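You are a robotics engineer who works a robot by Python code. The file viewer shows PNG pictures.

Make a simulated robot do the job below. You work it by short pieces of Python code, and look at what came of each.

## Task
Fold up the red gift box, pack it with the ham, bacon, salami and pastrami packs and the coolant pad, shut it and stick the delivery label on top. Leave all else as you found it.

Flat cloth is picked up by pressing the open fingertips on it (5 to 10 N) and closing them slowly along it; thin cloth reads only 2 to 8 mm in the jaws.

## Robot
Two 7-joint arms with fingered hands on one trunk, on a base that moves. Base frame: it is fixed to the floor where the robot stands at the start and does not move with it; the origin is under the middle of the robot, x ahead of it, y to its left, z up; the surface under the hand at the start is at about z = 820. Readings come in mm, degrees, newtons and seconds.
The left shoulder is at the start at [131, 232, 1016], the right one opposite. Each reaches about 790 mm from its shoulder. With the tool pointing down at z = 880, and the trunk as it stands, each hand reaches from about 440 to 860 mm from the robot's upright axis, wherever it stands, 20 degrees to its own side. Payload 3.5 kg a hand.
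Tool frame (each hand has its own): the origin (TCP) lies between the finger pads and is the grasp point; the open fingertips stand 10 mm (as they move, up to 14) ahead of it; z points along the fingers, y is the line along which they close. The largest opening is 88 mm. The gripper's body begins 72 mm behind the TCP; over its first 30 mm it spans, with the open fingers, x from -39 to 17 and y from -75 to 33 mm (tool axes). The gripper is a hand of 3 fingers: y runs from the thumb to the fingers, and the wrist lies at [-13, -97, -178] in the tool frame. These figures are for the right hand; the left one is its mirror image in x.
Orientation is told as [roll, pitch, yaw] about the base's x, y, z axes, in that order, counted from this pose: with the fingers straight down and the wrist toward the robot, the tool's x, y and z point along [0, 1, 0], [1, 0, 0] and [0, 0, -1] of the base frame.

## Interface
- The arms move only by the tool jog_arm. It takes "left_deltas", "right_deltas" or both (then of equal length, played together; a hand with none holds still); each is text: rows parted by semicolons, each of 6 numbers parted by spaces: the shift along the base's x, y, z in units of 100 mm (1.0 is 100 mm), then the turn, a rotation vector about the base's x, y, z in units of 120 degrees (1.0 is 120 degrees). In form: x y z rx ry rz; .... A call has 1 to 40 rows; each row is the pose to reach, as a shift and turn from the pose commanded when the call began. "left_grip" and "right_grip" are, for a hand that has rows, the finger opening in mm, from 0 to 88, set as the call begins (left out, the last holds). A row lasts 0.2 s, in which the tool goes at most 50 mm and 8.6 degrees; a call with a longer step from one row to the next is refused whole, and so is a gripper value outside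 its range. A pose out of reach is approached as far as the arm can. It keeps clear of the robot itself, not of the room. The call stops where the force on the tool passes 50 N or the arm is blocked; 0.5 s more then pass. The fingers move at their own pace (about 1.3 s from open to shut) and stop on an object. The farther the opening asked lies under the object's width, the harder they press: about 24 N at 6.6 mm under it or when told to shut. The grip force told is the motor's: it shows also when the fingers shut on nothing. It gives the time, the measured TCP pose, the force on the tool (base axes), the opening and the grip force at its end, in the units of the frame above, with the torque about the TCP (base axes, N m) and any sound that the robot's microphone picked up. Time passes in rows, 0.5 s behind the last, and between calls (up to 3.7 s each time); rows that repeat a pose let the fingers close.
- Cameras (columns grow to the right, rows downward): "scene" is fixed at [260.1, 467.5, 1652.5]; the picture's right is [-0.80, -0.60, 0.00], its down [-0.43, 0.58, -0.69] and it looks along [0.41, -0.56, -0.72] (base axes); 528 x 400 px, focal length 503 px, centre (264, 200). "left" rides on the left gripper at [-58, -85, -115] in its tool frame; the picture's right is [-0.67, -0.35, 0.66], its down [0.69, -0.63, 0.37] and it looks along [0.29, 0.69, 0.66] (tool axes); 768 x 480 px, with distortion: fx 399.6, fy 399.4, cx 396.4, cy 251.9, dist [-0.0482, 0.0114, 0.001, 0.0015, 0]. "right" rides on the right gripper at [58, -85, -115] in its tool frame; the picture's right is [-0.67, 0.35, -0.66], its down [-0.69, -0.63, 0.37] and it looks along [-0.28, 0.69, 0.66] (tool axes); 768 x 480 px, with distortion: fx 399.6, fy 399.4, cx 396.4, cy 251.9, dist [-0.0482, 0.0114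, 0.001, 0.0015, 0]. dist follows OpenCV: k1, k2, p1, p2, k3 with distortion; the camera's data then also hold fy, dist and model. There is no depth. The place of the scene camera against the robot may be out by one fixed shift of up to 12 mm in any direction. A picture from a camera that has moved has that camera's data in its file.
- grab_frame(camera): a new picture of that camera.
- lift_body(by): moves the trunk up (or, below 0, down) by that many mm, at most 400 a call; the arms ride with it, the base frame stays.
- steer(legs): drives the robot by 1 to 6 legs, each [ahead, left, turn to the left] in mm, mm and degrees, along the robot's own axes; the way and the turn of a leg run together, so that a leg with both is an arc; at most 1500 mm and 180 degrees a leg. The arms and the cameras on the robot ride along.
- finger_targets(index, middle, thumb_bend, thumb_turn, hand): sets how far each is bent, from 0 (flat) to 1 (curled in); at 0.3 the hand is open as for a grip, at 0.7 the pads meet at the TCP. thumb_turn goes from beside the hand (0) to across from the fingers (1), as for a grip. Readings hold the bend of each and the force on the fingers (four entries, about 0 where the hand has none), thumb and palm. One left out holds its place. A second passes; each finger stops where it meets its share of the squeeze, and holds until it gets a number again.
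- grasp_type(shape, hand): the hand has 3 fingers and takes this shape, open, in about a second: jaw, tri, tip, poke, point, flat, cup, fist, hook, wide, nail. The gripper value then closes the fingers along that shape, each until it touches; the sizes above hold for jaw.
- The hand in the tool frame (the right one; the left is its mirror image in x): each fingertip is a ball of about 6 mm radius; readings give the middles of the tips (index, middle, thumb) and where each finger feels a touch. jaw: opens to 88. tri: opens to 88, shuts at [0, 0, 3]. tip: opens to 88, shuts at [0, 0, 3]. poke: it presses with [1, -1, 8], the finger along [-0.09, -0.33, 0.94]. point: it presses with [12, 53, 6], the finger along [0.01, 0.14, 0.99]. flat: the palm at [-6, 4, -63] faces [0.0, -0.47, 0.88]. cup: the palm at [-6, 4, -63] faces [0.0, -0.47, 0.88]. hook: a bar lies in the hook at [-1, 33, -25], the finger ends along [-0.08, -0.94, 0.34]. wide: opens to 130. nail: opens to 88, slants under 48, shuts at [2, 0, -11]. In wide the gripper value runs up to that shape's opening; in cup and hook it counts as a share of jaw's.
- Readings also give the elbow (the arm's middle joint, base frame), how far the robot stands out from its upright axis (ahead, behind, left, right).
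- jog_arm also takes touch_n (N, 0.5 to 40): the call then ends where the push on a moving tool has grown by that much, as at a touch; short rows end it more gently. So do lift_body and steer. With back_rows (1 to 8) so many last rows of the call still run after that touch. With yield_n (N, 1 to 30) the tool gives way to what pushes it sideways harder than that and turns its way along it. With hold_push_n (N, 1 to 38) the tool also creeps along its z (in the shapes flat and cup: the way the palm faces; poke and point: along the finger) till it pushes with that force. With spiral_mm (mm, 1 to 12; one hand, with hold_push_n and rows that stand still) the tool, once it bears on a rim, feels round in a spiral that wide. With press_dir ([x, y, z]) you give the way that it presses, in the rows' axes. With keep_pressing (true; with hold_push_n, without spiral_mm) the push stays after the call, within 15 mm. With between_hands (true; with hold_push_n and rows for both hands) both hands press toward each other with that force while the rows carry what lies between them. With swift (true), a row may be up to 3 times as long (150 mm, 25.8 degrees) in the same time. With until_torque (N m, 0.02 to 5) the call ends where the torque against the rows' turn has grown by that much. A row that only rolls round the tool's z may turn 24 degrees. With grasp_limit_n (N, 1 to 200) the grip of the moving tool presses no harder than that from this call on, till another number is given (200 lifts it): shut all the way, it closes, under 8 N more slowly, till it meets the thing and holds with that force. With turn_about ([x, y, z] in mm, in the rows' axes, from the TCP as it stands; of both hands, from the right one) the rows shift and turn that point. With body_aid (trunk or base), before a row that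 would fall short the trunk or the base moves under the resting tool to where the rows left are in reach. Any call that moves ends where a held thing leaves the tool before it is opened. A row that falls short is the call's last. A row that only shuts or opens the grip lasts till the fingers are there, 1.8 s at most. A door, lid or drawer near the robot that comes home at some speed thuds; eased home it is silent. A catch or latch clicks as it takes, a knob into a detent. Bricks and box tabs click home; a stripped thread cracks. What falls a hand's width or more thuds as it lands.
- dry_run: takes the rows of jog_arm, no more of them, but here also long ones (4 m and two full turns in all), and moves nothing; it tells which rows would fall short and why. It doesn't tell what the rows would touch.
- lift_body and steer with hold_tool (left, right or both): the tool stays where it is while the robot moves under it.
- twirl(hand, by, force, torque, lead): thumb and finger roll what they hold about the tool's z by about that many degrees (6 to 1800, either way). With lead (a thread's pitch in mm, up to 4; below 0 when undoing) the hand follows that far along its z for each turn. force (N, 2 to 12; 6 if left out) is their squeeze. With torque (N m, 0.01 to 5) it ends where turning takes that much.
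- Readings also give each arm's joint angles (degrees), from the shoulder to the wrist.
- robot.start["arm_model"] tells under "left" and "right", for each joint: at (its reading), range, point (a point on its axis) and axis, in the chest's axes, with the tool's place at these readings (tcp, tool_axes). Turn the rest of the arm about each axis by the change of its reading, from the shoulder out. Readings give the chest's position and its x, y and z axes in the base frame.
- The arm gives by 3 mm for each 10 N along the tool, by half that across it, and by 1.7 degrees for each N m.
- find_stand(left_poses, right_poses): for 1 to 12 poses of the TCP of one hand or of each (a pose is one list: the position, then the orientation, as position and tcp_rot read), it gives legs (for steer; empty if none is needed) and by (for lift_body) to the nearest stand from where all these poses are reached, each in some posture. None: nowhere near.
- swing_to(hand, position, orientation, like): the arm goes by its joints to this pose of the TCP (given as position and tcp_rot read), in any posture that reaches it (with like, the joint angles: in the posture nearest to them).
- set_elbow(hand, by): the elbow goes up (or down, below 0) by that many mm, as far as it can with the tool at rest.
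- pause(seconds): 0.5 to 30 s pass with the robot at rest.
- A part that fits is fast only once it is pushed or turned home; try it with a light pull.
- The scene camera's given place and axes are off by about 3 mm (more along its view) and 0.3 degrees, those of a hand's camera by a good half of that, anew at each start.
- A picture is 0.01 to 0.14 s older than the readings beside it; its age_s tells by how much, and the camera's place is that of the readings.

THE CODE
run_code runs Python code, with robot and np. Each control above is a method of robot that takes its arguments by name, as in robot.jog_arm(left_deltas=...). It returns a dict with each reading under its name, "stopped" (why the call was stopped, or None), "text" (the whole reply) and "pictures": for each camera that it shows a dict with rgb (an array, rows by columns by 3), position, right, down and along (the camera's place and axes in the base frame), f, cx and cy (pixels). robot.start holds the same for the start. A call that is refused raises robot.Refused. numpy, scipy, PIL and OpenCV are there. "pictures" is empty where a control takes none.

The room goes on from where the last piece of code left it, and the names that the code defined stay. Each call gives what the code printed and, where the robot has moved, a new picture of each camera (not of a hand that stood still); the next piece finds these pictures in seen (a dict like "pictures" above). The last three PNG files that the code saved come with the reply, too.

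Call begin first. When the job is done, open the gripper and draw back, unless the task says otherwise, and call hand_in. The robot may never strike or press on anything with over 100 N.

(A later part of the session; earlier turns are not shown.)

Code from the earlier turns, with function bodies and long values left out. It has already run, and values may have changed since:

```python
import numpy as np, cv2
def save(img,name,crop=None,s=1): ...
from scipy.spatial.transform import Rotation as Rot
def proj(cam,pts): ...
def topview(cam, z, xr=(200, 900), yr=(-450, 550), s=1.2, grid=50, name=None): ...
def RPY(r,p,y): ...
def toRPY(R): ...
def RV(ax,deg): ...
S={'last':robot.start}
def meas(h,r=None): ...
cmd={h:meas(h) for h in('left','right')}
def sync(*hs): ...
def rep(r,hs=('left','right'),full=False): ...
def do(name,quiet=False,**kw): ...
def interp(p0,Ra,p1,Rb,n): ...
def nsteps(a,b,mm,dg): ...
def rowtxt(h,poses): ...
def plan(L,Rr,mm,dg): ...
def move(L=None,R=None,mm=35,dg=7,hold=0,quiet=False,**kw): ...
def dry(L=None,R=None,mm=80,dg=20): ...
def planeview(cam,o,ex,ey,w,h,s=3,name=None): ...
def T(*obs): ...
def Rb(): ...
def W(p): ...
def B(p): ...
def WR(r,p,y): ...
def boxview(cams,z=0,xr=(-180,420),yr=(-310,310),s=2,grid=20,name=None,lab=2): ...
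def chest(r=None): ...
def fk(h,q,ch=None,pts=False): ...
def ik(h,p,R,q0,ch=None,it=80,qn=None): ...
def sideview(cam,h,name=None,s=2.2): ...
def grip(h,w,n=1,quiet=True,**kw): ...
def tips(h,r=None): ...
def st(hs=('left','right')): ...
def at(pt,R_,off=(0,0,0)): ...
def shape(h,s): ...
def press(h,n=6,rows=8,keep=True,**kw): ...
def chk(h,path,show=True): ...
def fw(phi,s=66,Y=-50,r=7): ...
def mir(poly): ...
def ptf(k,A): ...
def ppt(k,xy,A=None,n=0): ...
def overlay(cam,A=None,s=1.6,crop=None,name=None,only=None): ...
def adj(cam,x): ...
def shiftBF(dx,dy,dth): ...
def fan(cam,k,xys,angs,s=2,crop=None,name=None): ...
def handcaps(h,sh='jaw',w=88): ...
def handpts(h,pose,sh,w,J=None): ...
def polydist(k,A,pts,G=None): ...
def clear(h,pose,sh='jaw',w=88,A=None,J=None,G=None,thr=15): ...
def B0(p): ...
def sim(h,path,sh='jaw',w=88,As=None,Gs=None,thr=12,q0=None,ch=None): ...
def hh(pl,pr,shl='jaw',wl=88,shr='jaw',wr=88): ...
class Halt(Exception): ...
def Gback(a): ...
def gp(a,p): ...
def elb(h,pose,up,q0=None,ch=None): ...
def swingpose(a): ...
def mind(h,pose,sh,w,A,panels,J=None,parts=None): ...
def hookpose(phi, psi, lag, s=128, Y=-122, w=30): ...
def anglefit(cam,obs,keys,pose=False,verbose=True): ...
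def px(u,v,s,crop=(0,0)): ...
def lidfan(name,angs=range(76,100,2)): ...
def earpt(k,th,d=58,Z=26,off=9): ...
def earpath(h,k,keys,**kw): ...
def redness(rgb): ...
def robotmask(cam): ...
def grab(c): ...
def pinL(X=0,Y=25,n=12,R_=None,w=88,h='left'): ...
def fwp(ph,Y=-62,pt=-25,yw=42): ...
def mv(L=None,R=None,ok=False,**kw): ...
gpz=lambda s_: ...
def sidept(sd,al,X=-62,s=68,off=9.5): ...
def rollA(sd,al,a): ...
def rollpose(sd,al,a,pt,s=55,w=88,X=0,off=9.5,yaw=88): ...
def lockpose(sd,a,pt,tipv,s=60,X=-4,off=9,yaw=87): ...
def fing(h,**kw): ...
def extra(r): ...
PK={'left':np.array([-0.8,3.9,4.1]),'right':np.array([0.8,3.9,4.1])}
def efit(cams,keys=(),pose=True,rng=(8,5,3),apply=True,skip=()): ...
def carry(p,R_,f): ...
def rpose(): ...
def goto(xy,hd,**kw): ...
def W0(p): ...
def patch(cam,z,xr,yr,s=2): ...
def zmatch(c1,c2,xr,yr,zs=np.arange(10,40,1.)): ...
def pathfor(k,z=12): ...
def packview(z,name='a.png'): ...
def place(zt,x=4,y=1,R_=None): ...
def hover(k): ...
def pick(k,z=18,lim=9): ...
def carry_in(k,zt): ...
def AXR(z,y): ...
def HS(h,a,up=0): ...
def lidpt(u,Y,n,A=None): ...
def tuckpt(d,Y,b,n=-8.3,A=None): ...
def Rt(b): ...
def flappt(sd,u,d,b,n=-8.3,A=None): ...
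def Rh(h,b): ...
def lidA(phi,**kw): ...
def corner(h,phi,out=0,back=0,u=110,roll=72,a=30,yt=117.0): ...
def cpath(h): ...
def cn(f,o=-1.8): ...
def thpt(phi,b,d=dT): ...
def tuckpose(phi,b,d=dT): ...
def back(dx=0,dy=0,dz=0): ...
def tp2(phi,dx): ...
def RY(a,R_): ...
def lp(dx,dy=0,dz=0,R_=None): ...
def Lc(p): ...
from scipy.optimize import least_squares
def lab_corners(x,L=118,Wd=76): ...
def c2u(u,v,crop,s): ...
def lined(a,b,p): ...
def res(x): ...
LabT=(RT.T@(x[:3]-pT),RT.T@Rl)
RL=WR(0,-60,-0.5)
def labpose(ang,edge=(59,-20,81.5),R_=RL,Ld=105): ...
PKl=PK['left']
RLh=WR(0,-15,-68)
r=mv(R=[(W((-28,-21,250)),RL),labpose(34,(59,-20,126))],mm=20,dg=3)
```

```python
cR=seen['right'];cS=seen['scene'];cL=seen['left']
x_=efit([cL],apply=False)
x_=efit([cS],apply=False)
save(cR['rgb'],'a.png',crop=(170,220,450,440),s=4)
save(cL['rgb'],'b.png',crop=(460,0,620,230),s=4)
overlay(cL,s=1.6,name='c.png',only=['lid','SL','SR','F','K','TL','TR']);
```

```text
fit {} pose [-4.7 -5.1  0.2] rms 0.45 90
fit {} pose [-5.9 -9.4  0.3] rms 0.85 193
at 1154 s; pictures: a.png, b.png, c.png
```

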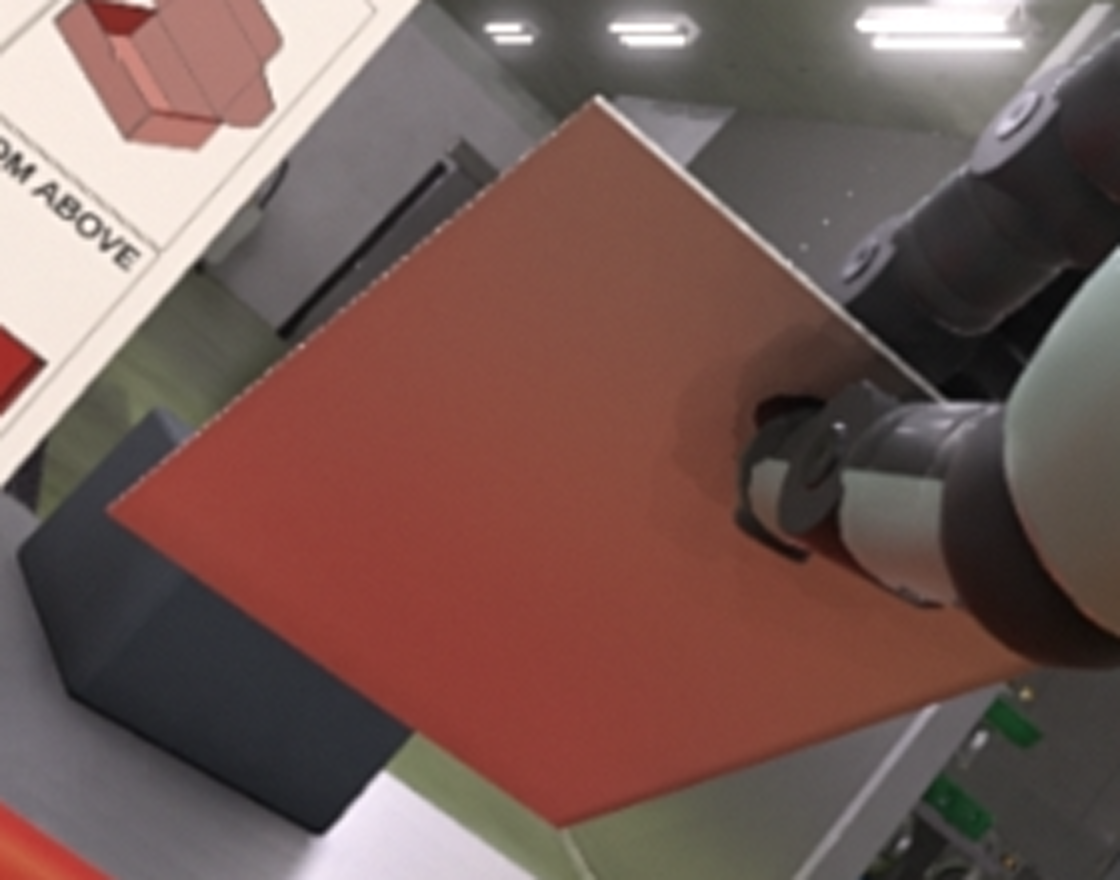

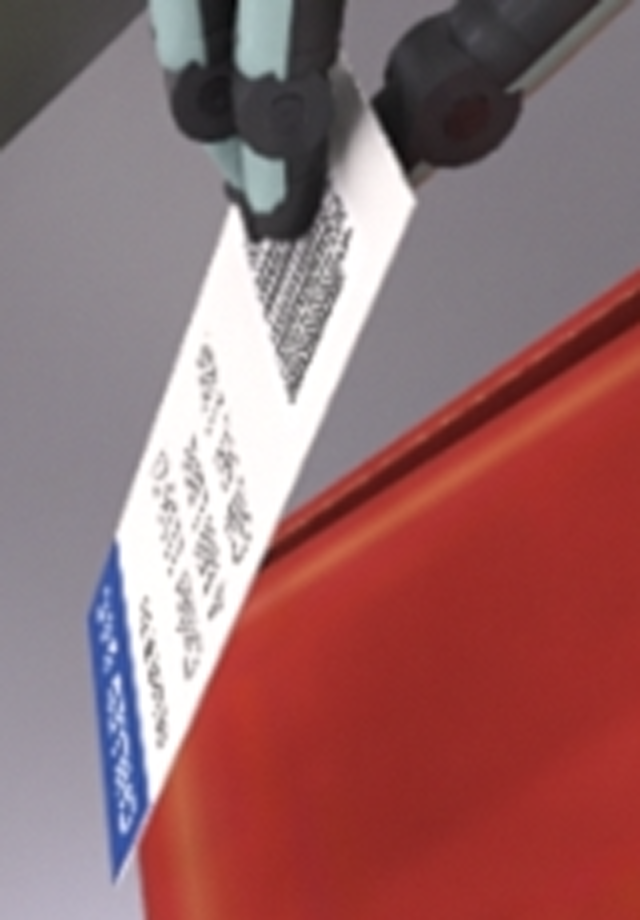

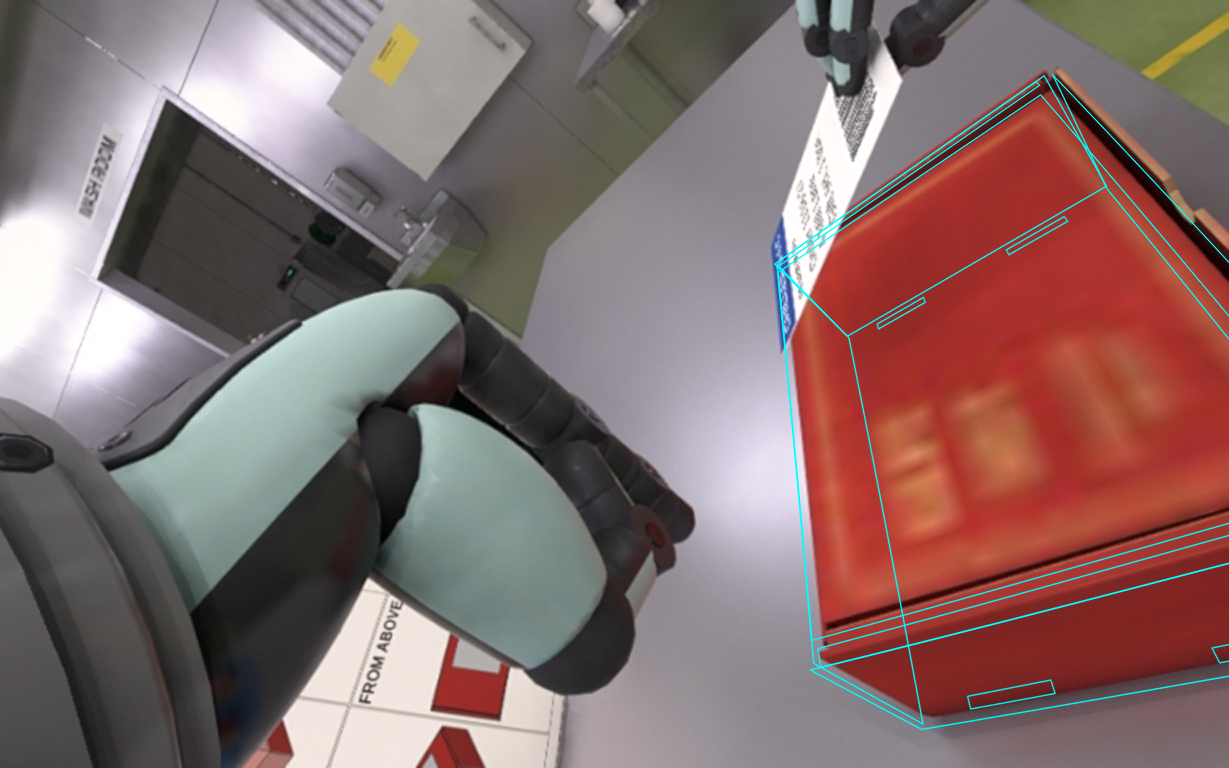

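```python
efit([cL],apply=True)
def fitlab(cR,oR,eR,eN,cL=None,oL={}):
    pT,RT=meas('right')
    def res(x):
        C,Rl=lab_corners(x,117.5,76.2);u=proj(cR,C)
        r=[]
        for k in oR: r+=list(u[k]-oR[k])
        if eR: r.append(lined(u[2],u[3],eR))
        if eN: r.append(lined(u[0],u[3],eN))
        if cL is not None:
            ul=proj(cL,C+x[6:9])
            for k in oL: r+=list(ul[k]-oL[k])
        r+=list(x[6:9]/2)
        r.append(((pT+RT@np.array([0,0,2])-x[:3])@Rl[:,2])/2)
        return r
    x0=np.r_[pT+RT@np.array([0,0,44]),Rot.from_matrix(RT@LabT[1]).as_rotvec()*57.3,0,0,0]
    s_=least_squares(res,x0);x=s_.x;print(np.round(x,1),np.round(s_.fun,1))
    C,Rl=lab_corners(x,117.5,76.2)
    print('tool corners',np.round((C-pT)@RT,1).tolist());print('box',np.round([B(c) for c in C],1).tolist())
    print('label euler in box',Rot.from_matrix(Rb().T@Rl).as_euler('xyz',degrees=True))
    return (RT.T@(x[:3]-pT),RT.T@Rl)
k=lambda u,v:c2u(u,v,(170,220),4);k2=lambda u,v:c2u(u,v,(460,0),4)
LabT=fitlab(cR,{0:k(598,97),1:k(106,511),2:k(561,827)},k(1030,667),k(940,399),cL,{0:k2(416,203),1:k2(114,886),2:k2(86,618)})
st()
```

```text
fit {} pose [-4.7 -5.1  0.2] rms 0.45 90
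[476.7 -71.6 975.9   1.3  35.4 -13.   -2.7  -3.4  -0.5] [-0.3 -0.1  0.8  1.  -0.9  0.3 -0.2  0.8  0.7 -0.5 -0.9  0.9 -0.5  0.4 -1.4 -1.7 -0.3 -0.4]
tool corners [[38.6, 0.7, -9.2], [34.2, -10.5, 107.7], [-41.9, -8.0, 105.1], [-37.5, 3.2, -11.8]]
box [[-31.4, 23.4, 188.0], [64.4, 17.5, 120.2], [62.2, -58.6, 123.8], [-33.6, -52.7, 191.6]]
label euler in box [-3.3 35.2 -3.5]
L B [ 53.1 136.4 190. ] rpy [  0.  -15.2 -68.2] F [-0.6  0.8 -0.1] tips [[52.3, 134.0, 187.2], [55.8, 151.7, 225.9], [44.1, 144.6, 222.1]] ff [0.1, 0.0, 0.0, 0.0, 0.1, 0.0] w 0.0 q [79, 39, -37, 63, 118, -78, -16]
R B [-24.3 -15.3 182.9] rpy [ -0.2 -60.2  -0.6] F [-0.  -0.8 -0.4] tips [[-20.1, -12.6, 184.0], [-19.9, -23.4, 185.3], [-24.5, -16.0, 177.2]] ff [8.5, 4.0, 0.1, 0.0, 12.4, 0.1] w 0.0 q [35, 14, -32, 117, -24, -69, 70]
at 1154 s; pictures: none, as the robot has not moved
```

```python
pT,RT=meas('right')
yl=RT@LabT[1][:,1];yb=Rb()@np.array([0,1,0.])
ax_=np.cross(yl,yb);Rc=Rot.from_rotvec(ax_/np.linalg.norm(ax_)*np.arcsin(np.linalg.norm(ax_))).as_matrix()
RL2=Rc@RT
print(toRPY(Rb().T@RL2))
e_t=LabT[0]+LabT[1]@np.array([58.75,0,0]);pv=np.array([0,0,2.5])
v=Rb().T@RL2@(e_t-pv);Ld=np.hypot(v[0],v[2]);a0=np.degrees(np.arctan2(-v[2],v[0]));print(v,Ld,a0)
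def labpose(ang,edge=(58,-20,81.5)):
    a=np.radians(ang)
    return at((edge[0]-Ld*np.cos(a),edge[1]-v[1],edge[2]+Ld*np.sin(a)),RL2,pv)
r=mv(R=labpose(a0,(58,-20,100)),mm=10,dg=1.5)
r=mv(R=labpose(a0,(58,-20,84)),mm=4,dg=1.5,touch_n=2.5)
print(r['right_elbow'])
```

```text
[  5.2 -60.1  -3.8]
[ 85.5   0.  -59.8] 104.35539639985464 34.93935555151922
R B [-29.9 -18.5 162.2] rpy [  5.4 -60.   -4.1] F [ 1.1 -0.6  0.2] tips [[-25.7, -15.7, 163.5], [-25.8, -25.7, 162.7], [-30.1, -19.0, 156.5]] ff [8.3, 4.1, 0.0, 0.1, 12.4, 0.0] w 0.0 q [32, 15, -32, 117, -28, -65, 74]
R B [-30.8 -19.6 146. ] rpy [  5.3 -60.   -3.9] F [-0.6 -1.6 -0.4] tips [[-26.6, -16.8, 147.3], [-26.7, -26.8, 146.5], [-31.0, -20.1, 140.3]] ff [8.5, 4.0, 0.1, 0.0, 12.3, 0.0] w 0.0 q [30, 16, -33, 116, -31, -64, 78]
[24.6, -203.0, 849.3]
at 1156 s; pictures: scene, right
```

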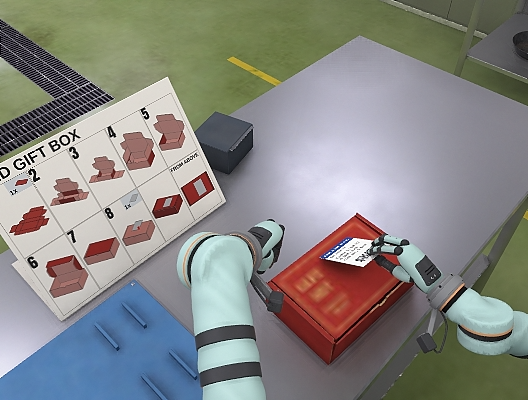

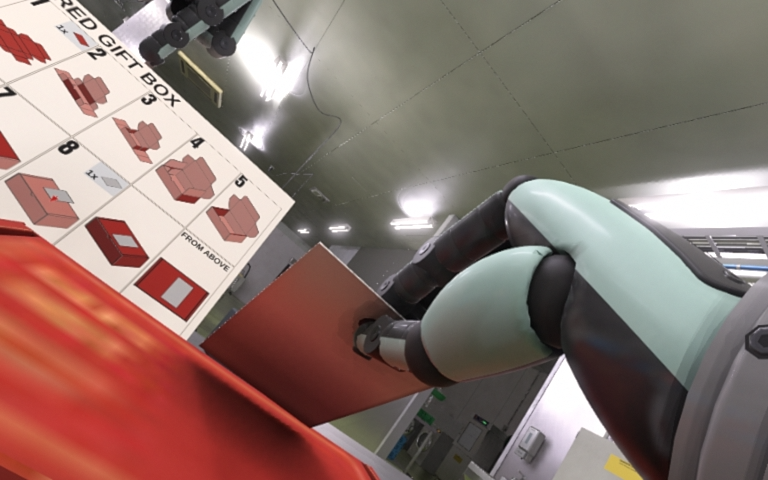

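```python
cL=grab('left');cR=seen['right']
save(cL['rgb'],'b.png',crop=(470,0,710,300),s=3)
save(cR['rgb'],'a.png',crop=(170,220,450,440),s=4)
boxview([cL],z=81,xr=(-110,110),yr=(-140,140),s=3,name='c.png');
```

```text
at 1156 s; pictures: b.png, a.png, c.png
```

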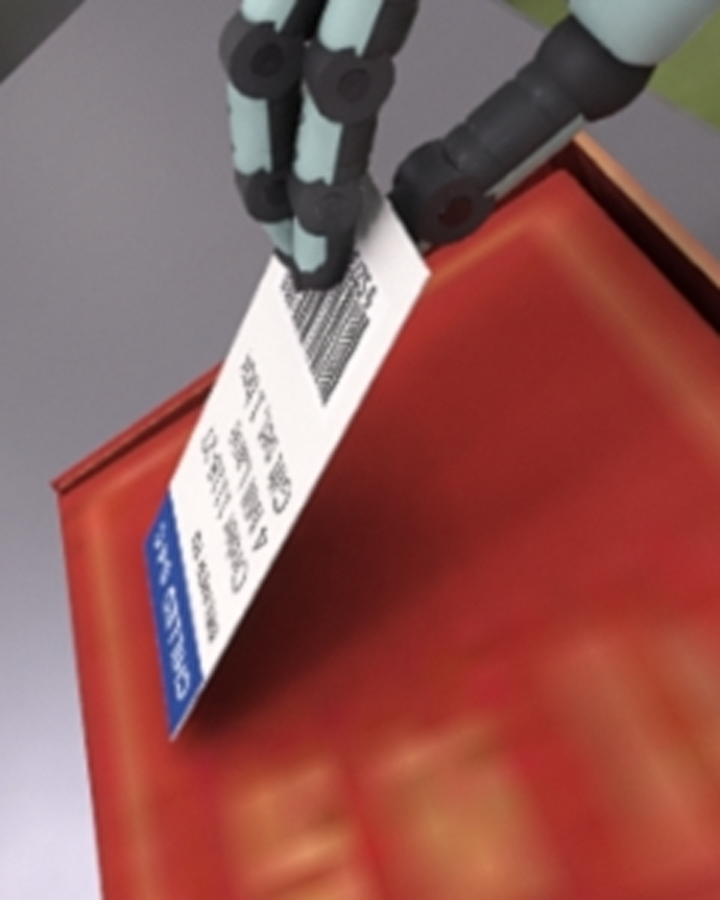

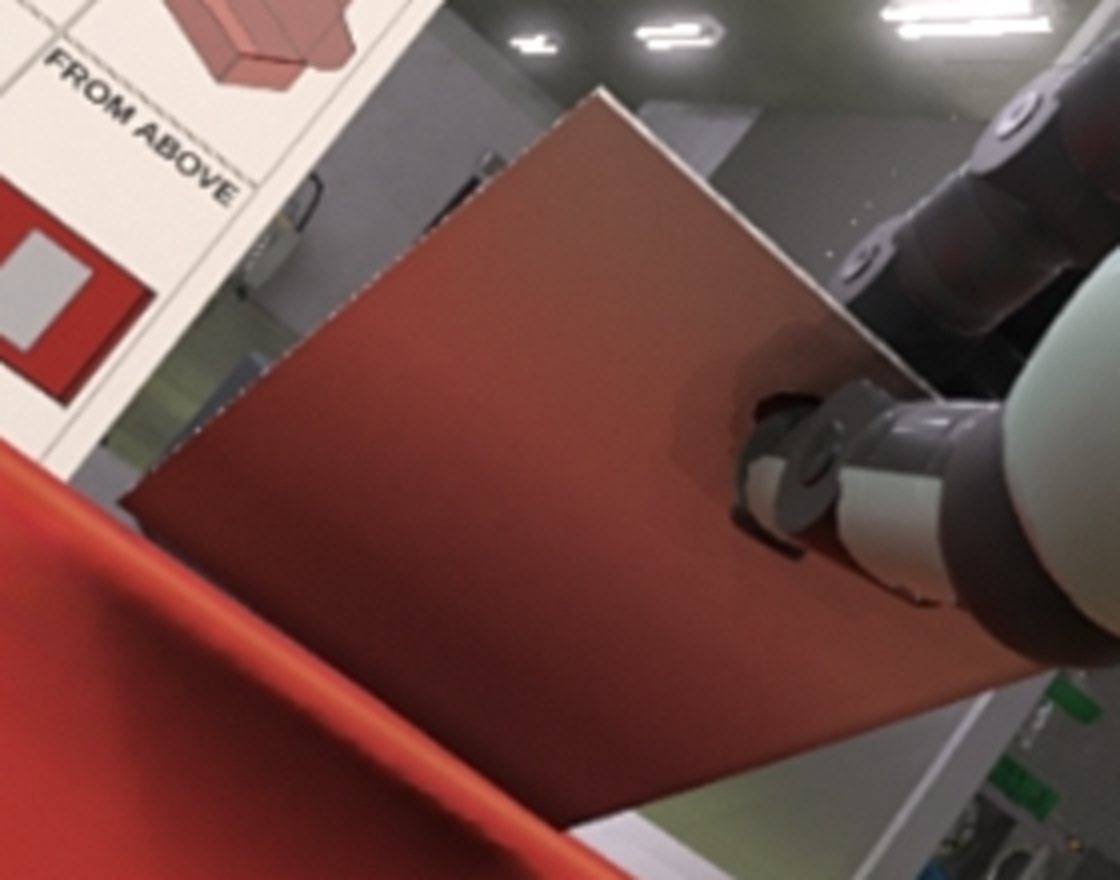

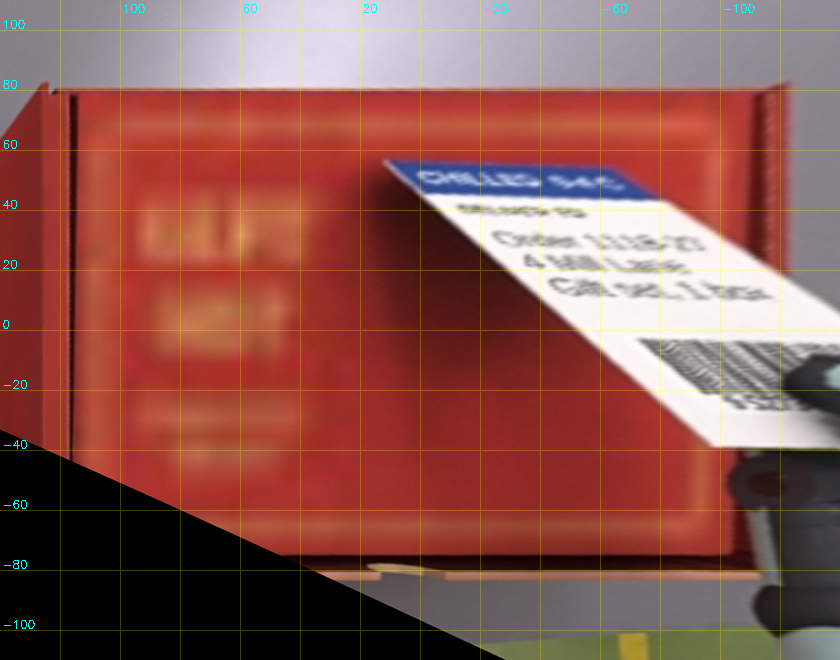

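```python
E=(61,-19.5,81)
r=mv(R=labpose(a0,(61,-19.5,84)),mm=4,dg=1.5)
r=mv(R=[labpose(a0,E),labpose(a0-4,E),labpose(a0-8,E),labpose(a0-12,E)],mm=3,dg=1.5,touch_n=3)
print(r['stopped'],r['right_fingertips'],r.get('right_touch'))
cL=grab('left');save(cL['rgb'],'b.png',crop=(470,0,710,300),s=3)
```

```text
R B [-28.4 -19.1 146.6] rpy [  5.2 -60.   -3.9] F [ 0.2 -1.   0.5] tips [[-24.2, -16.4, 147.9], [-24.2, -26.3, 147.2], [-28.5, -19.6, 140.9]] ff [8.5, 4.0, 0.0, 0.1, 12.5, 0.0] w 0.0 q [31, 16, -33, 115, -30, -64, 77]
R B [-37.8 -19.9 121.8] rpy [  5.2 -60.2  -3.9] F [0.8 0.3 1.1] tips [[-33.7, -13.5, 123.0], [-34.8, -28.1, 123.4], [-38.5, -18.6, 116.4]] ff [7.6, 5.0, 0.0, 0.0, 12.3, 0.1] w 0.0 q [28, 16, -35, 114, -36, -61, 81]
None [[6.4, 2.9, 3.2], [-8.2, 3.2, 1.6], [1.0, -5.1, 2.1]] [[5.8, -0.1, 2.8], [-7.6, -0.8, 2.2], [0.4, -0.2, 1.4]]
at 1159 s; pictures: scene, right, b.png
```

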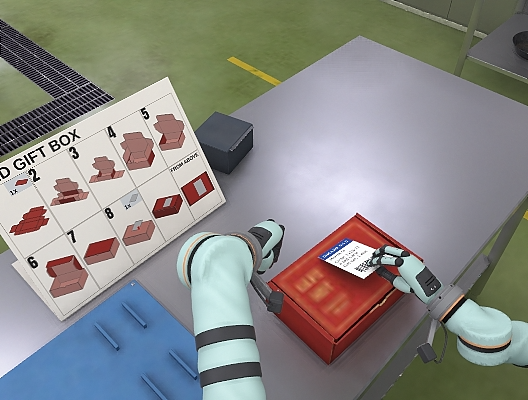

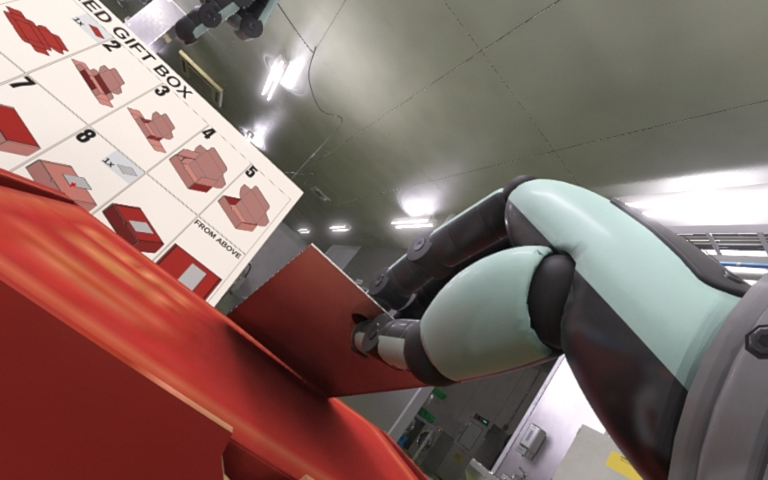

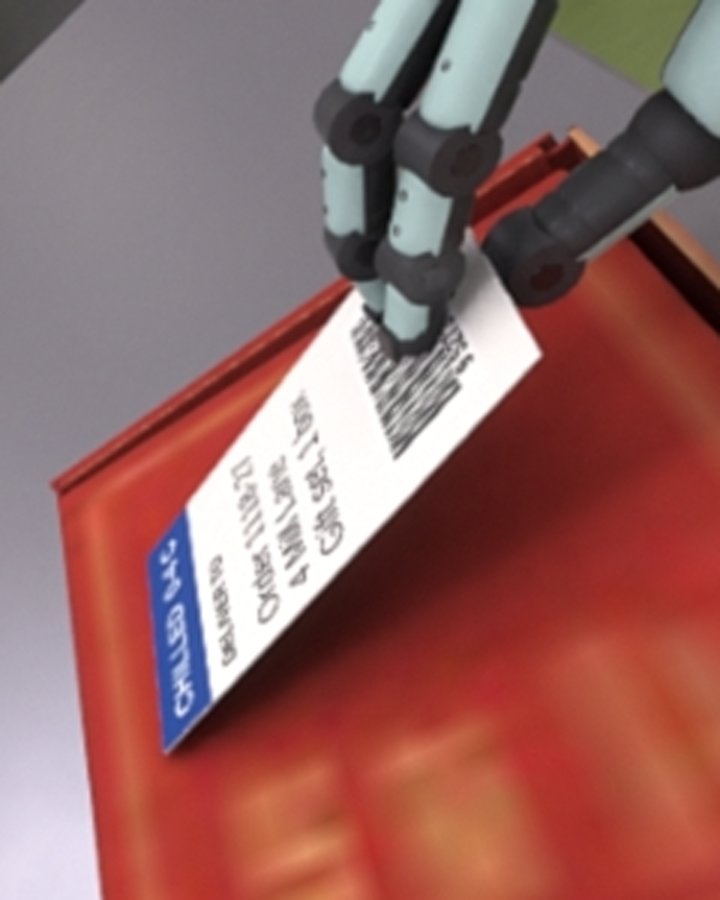

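```python
r=mv(R=[labpose(a,E) for a in (20,17,14,11.5)],mm=3,dg=1.5,touch_n=3)
print(r['stopped'],r['right_fingertips'],r.get('right_touch'),r['right_elbow'])
cL=grab('left');save(cL['rgb'],'b.png',crop=(470,0,710,300),s=3)
boxview([cL],z=81,xr=(-110,110),yr=(-140,140),s=3,name='c.png');
```

```text
R B [-44.9 -18.8 102.6] rpy [  5.2 -60.2  -3.9] F [ 0.3 -0.4  1.1] tips [[-41.0, -13.8, 103.8], [-42.1, -26.2, 104.4], [-45.6, -17.5, 97.2]] ff [7.9, 6.3, 0.0, 0.0, 13.5, 0.1] w 0.0 q [25, 16, -36, 113, -41, -59, 84]
None [[5.0, 2.8, 2.9], [-7.4, 3.2, 1.3], [1.0, -5.1, 2.1]] [[5.0, 0.3, 4.3], [-8.3, 0.6, 5.1], [1.4, -1.0, 1.3]] [-6.2, -202.8, 836.5]
at 1161 s; pictures: scene, right, b.png, c.png
```

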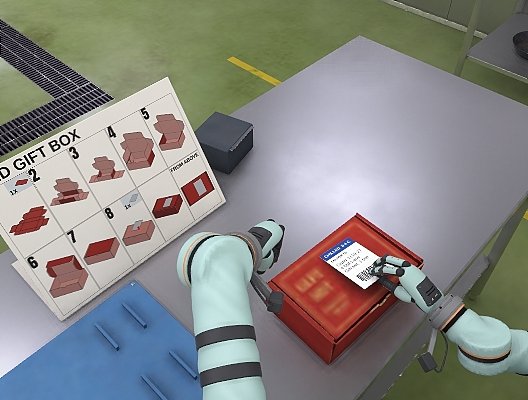

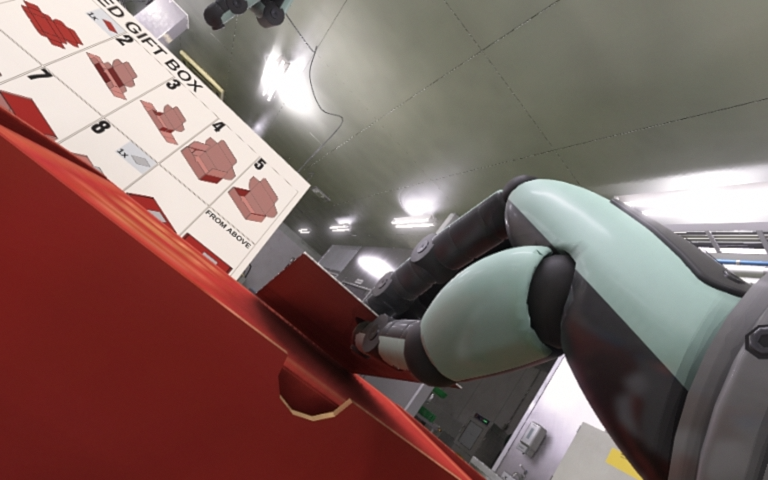

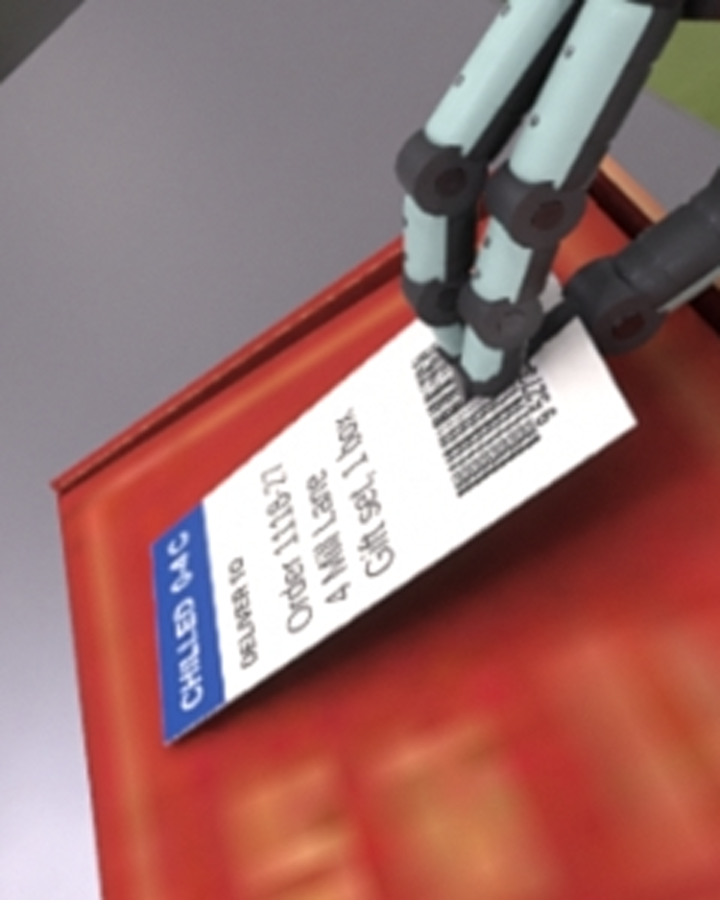

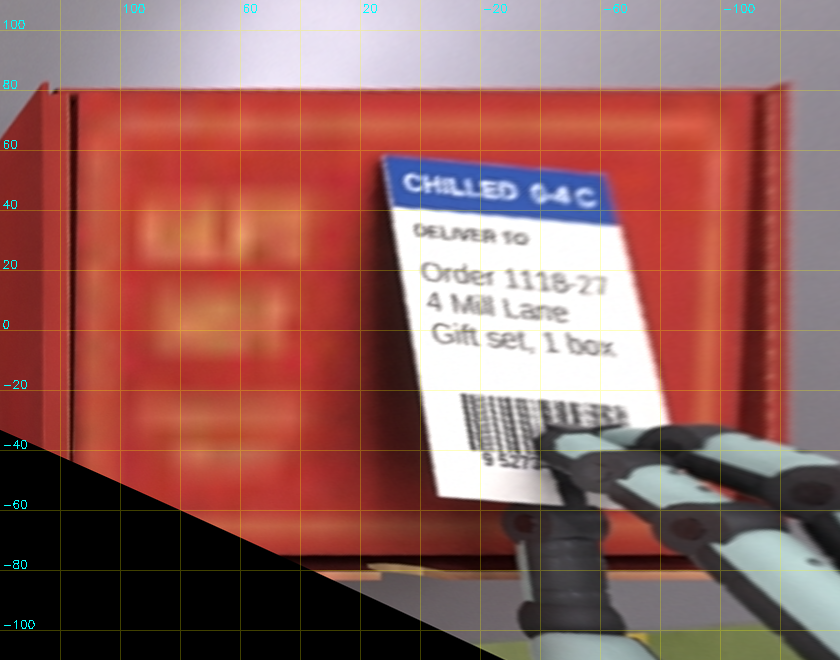

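```python
cR=grab('right')
k2=lambda u,v:c2u(u,v,(470,0),3)
LabT2=fitlab(cR,{0:(303.5,252),1:(256,293)},None,None,cL,{0:k2(637,423),1:k2(164,744),2:k2(150,546)})
save(cR['rgb'],'a.png',crop=(230,230,480,420),s=4)
```

```text
[461.6 -72.4 912.9   3.2  11.  -15.5  -1.3  -1.9  -2.8] [ 0.3 -0.2 -0.5  0.9  1.  -0.1 -1.7  0.1 -0.2  0.3 -0.6 -1.  -1.4 -0. ]
tool corners [[40.1, -3.1, -7.7], [29.1, 34.1, 103.1], [-46.8, 31.7, 96.4], [-35.7, -5.5, -14.5]]
box [[-53.5, 21.2, 105.5], [61.3, 12.3, 82.5], [55.0, -63.6, 80.3], [-59.8, -54.7, 103.4]]
label euler in box [ 1.7 11.3 -4.4]
at 1161 s; pictures: a.png
```

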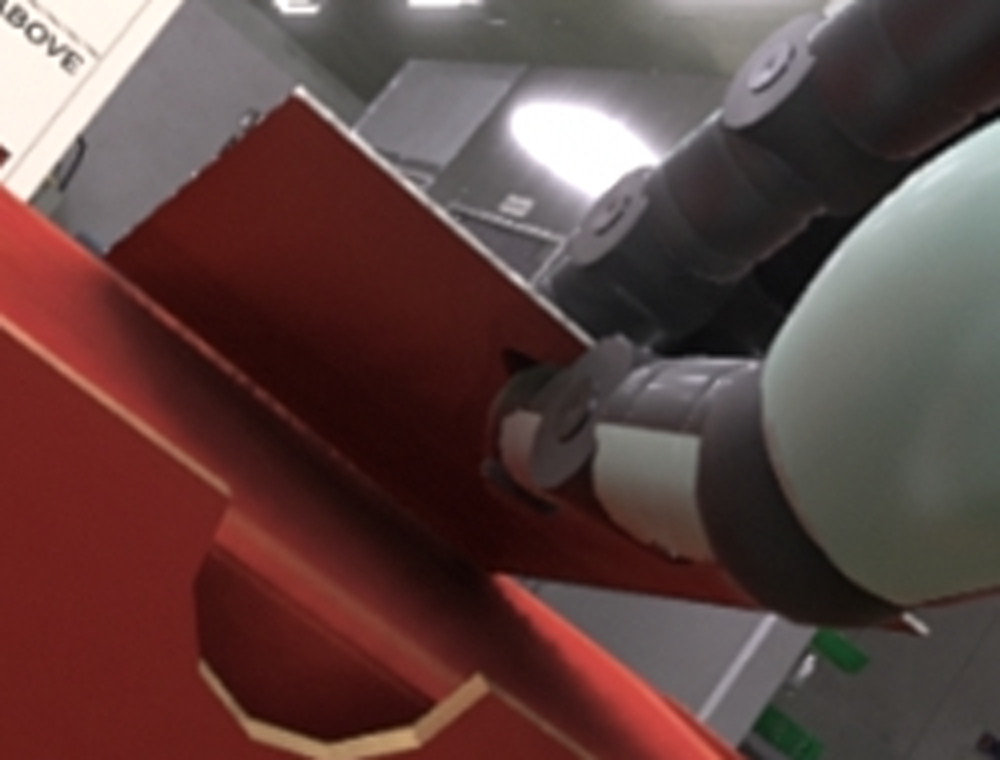

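```python
p0,R0_=cmd['right']
c_=W((0.7,-21.2,90));Rz=RV([0,0,1],4.4)
Rx=Rot.from_rotvec(Rb()@np.array([np.radians(-1.2),0,0])).as_matrix()
p1=c_+Rz@(p0-c_)+Rb()@np.array([1.5,1,0]);R1=Rx@Rz@R0_
r=mv(R=(p1,R1),mm=1.5,dg=1)
r=mv(R=(p1+Rb()@np.array([-1,0,-7.]),R1),mm=1.5,dg=1,touch_n=2.2)
print(r['stopped'],r['right_fingertips'],r.get('right_touch'))
cL=grab('left');save(cL['rgb'],'b.png',crop=(470,0,710,300),s=3)
boxview([cL],z=81,xr=(-110,110),yr=(-140,140),s=3,name='c.png');
```

```text
R B [-43.2 -22.1 102.8] rpy [  2.6 -60.4   2.8] F [-0.6  0.1  0.5] tips [[-39.7, -16.8, 103.9], [-39.8, -29.3, 104.8], [-44.0, -21.1, 97.4]] ff [8.1, 5.6, 0.0, 0.0, 13.2, 0.0] w 0.0 q [26, 21, -36, 114, -37, -56, 84]
R B [-42.8 -22.4  94.4] rpy [  2.7 -60.5   2.8] F [-0.   0.7  1. ] tips [[-38.9, -17.5, 95.4], [-38.3, -31.2, 97.0], [-43.3, -22.5, 89.4]] ff [8.5, 7.1, 0.2, 0.0, 14.6, 0.0] w 0.0 q [26, 21, -37, 113, -39, -55, 85]
None [[4.6, 2.9, 3.4], [-9.1, 4.3, 1.8], [-0.1, -4.6, 2.1]] [[3.6, -0.3, 4.2], [-10.7, 1.0, 7.0], [-0.1, -2.2, -0.2]]
at 1164 s; pictures: scene, right, b.png, c.png
```

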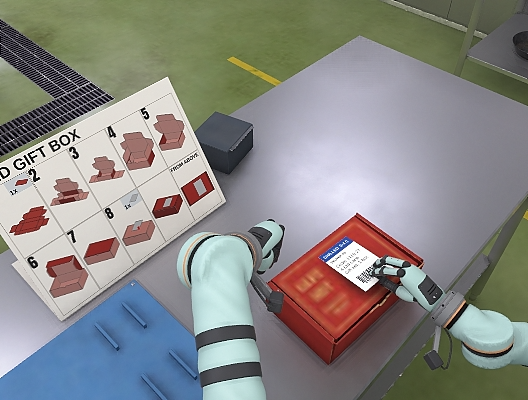

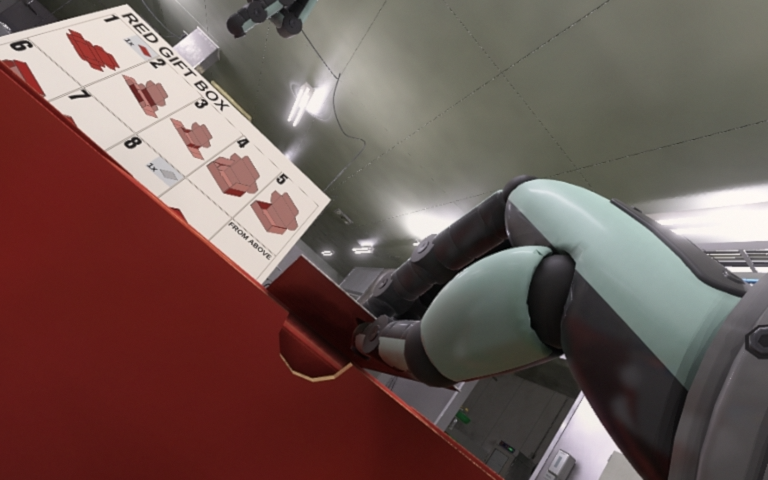

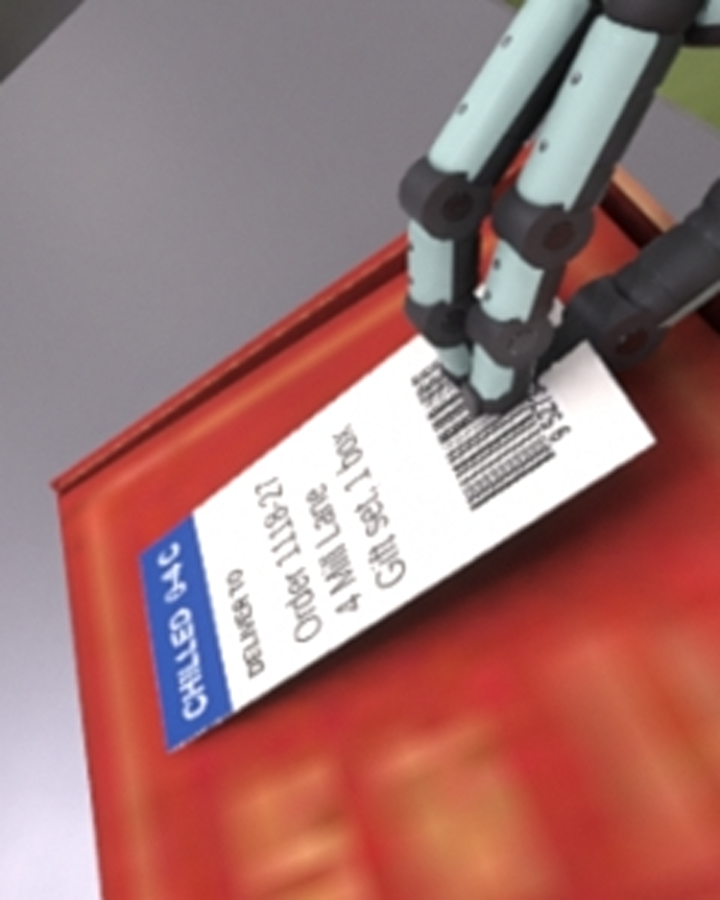

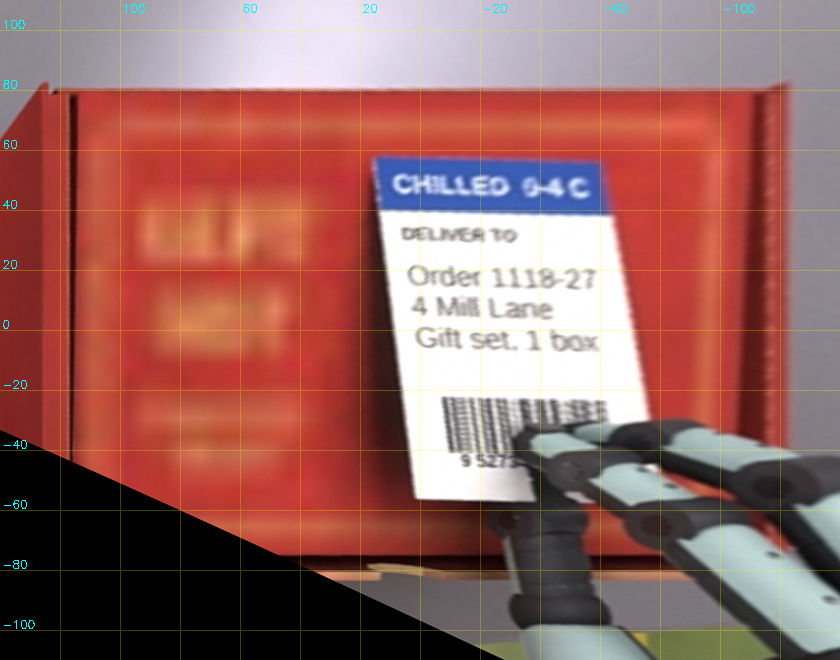

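```python
sync('right')
RLh=WR(0,-15,-68)
print(hh(at((48,-22,88),RLh,PKl),cmd['right'],'poke',88,'jaw',0))
r=mv(L=[at((52,40,140),RLh,PKl),at((48,-22,105),RLh,PKl)],mm=18,dg=4)
r=mv(L=at((48,-22,93),RLh,PKl),mm=4,dg=4,hold=1)
```

```text
(56, 'thumb', 'index')
L B [ 50.1 -19.  106. ] rpy [ -0.1 -15.  -67.8] F [-0.4 -0.8 -0.1] tips [[49.3, -21.4, 103.2], [52.8, -3.7, 141.9], [41.2, -10.9, 138.2]] ff [0.0, 0.1, 0.0, 0.0, 0.0, 0.1] w 0.0 q [81, 17, -44, 50, 102, -62, -18]
L B [ 47.1 -16.4  97.6] rpy [ -0.1 -14.9 -67.8] F [-0.2  0.7  1.3] tips [[46.2, -18.7, 94.8], [49.8, -1.1, 133.5], [38.1, -8.3, 129.8]] ff [0.0, 0.0, 0.0, 0.0, 0.1, 0.0] w 0.0 q [80, 18, -44, 52, 101, -61, -18]
at 1168 s; pictures: scene, left
```

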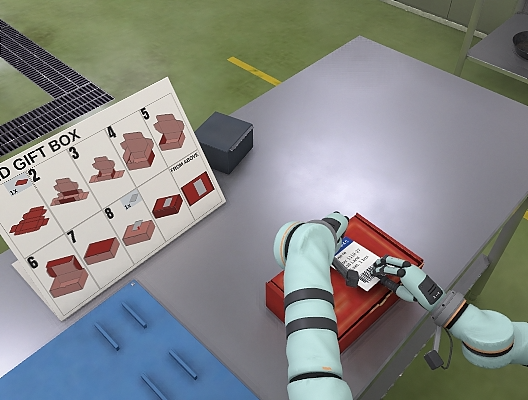

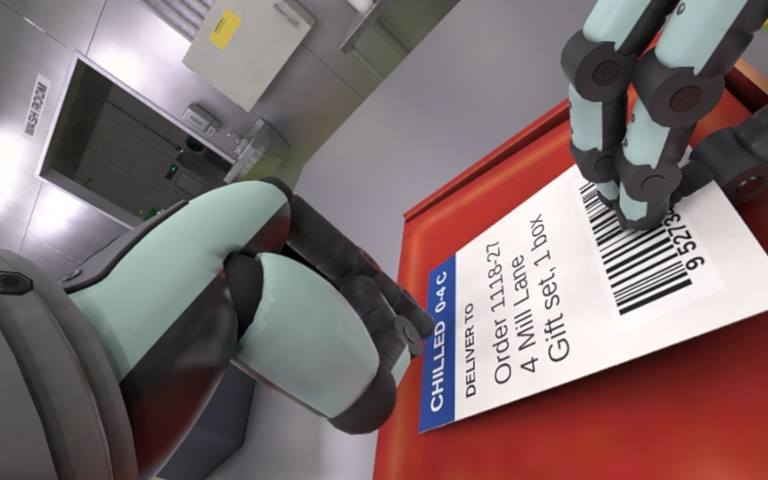

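```python
sync('left')
r=mv(L=at((45,-21,93),RLh,PKl),mm=2,dg=4)
r=mv(L=at((45,-21,83),RLh,PKl),mm=1.2,dg=4,touch_n=2)
print(r['stopped'],r.get('left_touch'))
r=do('pause',quiet=True,seconds=1);st()
```

```text
L B [ 42.8 -16.2  96. ] rpy [ -0.1 -14.9 -67.8] F [ 0.3  0.3 -0.3] tips [[42.0, -18.5, 93.2], [45.6, -0.9, 131.9], [33.9, -8.1, 128.2]] ff [0.0, 0.0, 0.1, 0.0, 0.0, 0.1] w 0.0 q [79, 18, -44, 53, 100, -61, -17]
["stopped in row 8 (left hand): the force on the tool changed by as much as was asked; the commanded pose now lies on the row's line, as far along as the tool got"]
L B [ 42.6 -16.3  91.4] rpy [ -0.1 -14.9 -67.8] F [-0.4  0.1  0.1] tips [[41.7, -18.7, 88.6], [45.3, -1.1, 127.3], [33.6, -8.2, 123.6]] ff [0.2, 0.0, 0.1, 0.0, 0.1, 0.0] w 0.0 q [79, 18, -44, 53, 100, -61, -17]
stopped in row 8 (left hand): the force on the tool changed by as much as was asked; the commanded pose now lies on the row's line, as far along as the tool got None
L B [ 42.5 -16.2  91.5] rpy [ -0.1 -15.  -67.8] F [0.1 0.2 0.1] tips [[41.7, -18.6, 88.7], [45.2, -0.9, 127.4], [33.6, -8.1, 123.7]] ff [0.0, 0.0, 0.0, 0.1, 0.0, 0.0] w 0.0 q [79, 18, -44, 53, 100, -61, -17]
R B [-43.  -22.9  94.4] rpy [  2.8 -60.3   2.7] F [-1.1  0.2  1. ] tips [[-39.2, -17.4, 95.2], [-37.9, -31.9, 96.0], [-43.6, -22.6, 89.4]] ff [8.1, 6.7, 0.1, 0.1, 13.7, 0.0] w 0.0 q [26, 21, -37, 113, -39, -55, 85]
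at 1172 s; pictures: scene, left
```

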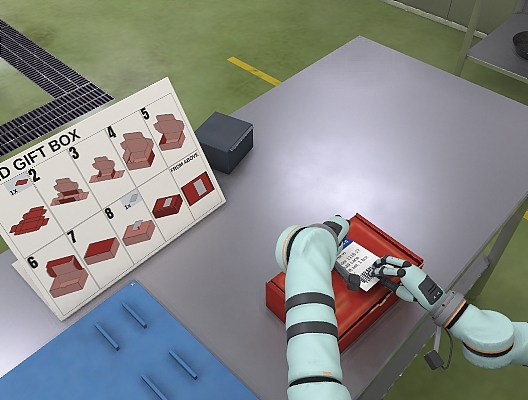

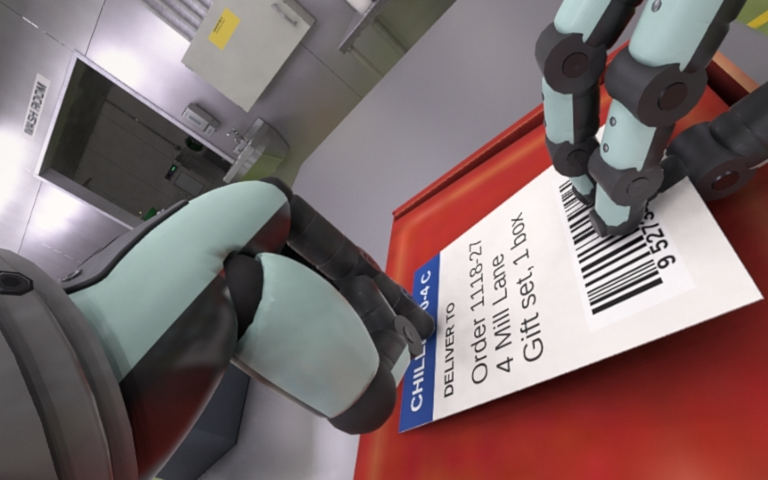

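```python
for i in range(6):
    p,R_=cmd['left']
    r=move(L=(p+np.array([0,0,-0.9]),R_),mm=1,hold=1,quiet=True)
    print(B(meas('left')[0]).round(1),r['left_contact_force'],r['left_finger forces'],r.get('left_touch'),r['right_finger forces'])
    if r['left_finger forces'][0]>1.6: break
```

```text
[ 42.3 -15.5  91.2] [-1.3, -0.2, 3.7] [3.6, 0.1, 0.0, 0.0, 0.0, 0.1] [[-3.0, 4.5, 8.8], None, None] [7.9, 6.3, 0.1, 0.1, 13.8, 0.0]
at 1173 s; pictures: scene
```

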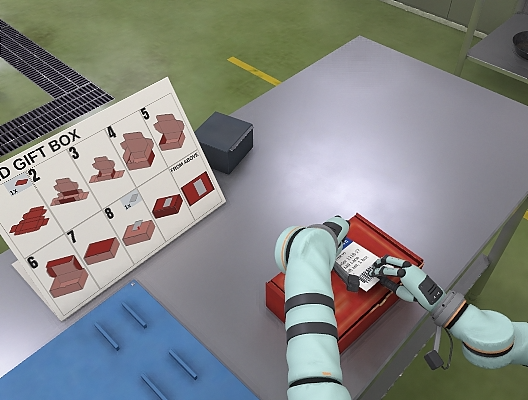

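```python
r=robot.finger_targets(index=0.52,middle=0.52,hand='right');S['last']=r;st()
print(r['right_bend'],r['right_fingertips'],r.get('right_touch'))
cL=grab('left');save(cL['rgb'],'b.png')
cR=grab('right');save(cR['rgb'],'a.png',crop=(230,230,480,420),s=4)
```

```text
L B [ 42.1 -15.9  91.4] rpy [  0.1 -15.1 -68.3] F [-0.3  0.3  3.9] tips [[39.9, -17.1, 89.8], [44.8, -0.6, 127.3], [33.1, -7.7, 123.5]] ff [3.7, 0.0, 0.0, 0.0, 0.0, 0.1] w 0.0 q [79, 18, -44, 53, 100, -61, -18]
R B [-44.7 -22.2  95.5] rpy [  2.9 -60.3   2.6] F [ 0.2 -0.3 -1. ] tips [[-30.1, -13.6, 113.4], [-28.8, -30.4, 113.7], [-45.3, -21.9, 90.5]] ff [0.0, 0.0, 0.0, 0.0, 0.6, 0.1] w 14.6 q [26, 21, -37, 113, -39, -55, 85]
[0.54, 0.53, 0.71, 1.0] [[7.7, 23.0, 4.5], [-9.1, 23.5, 4.0], [0.2, -4.6, 2.0]] [None, None, [-0.4, -0.1, -0.1]]
at 1175 s; pictures: scene, right, b.png, a.png
```

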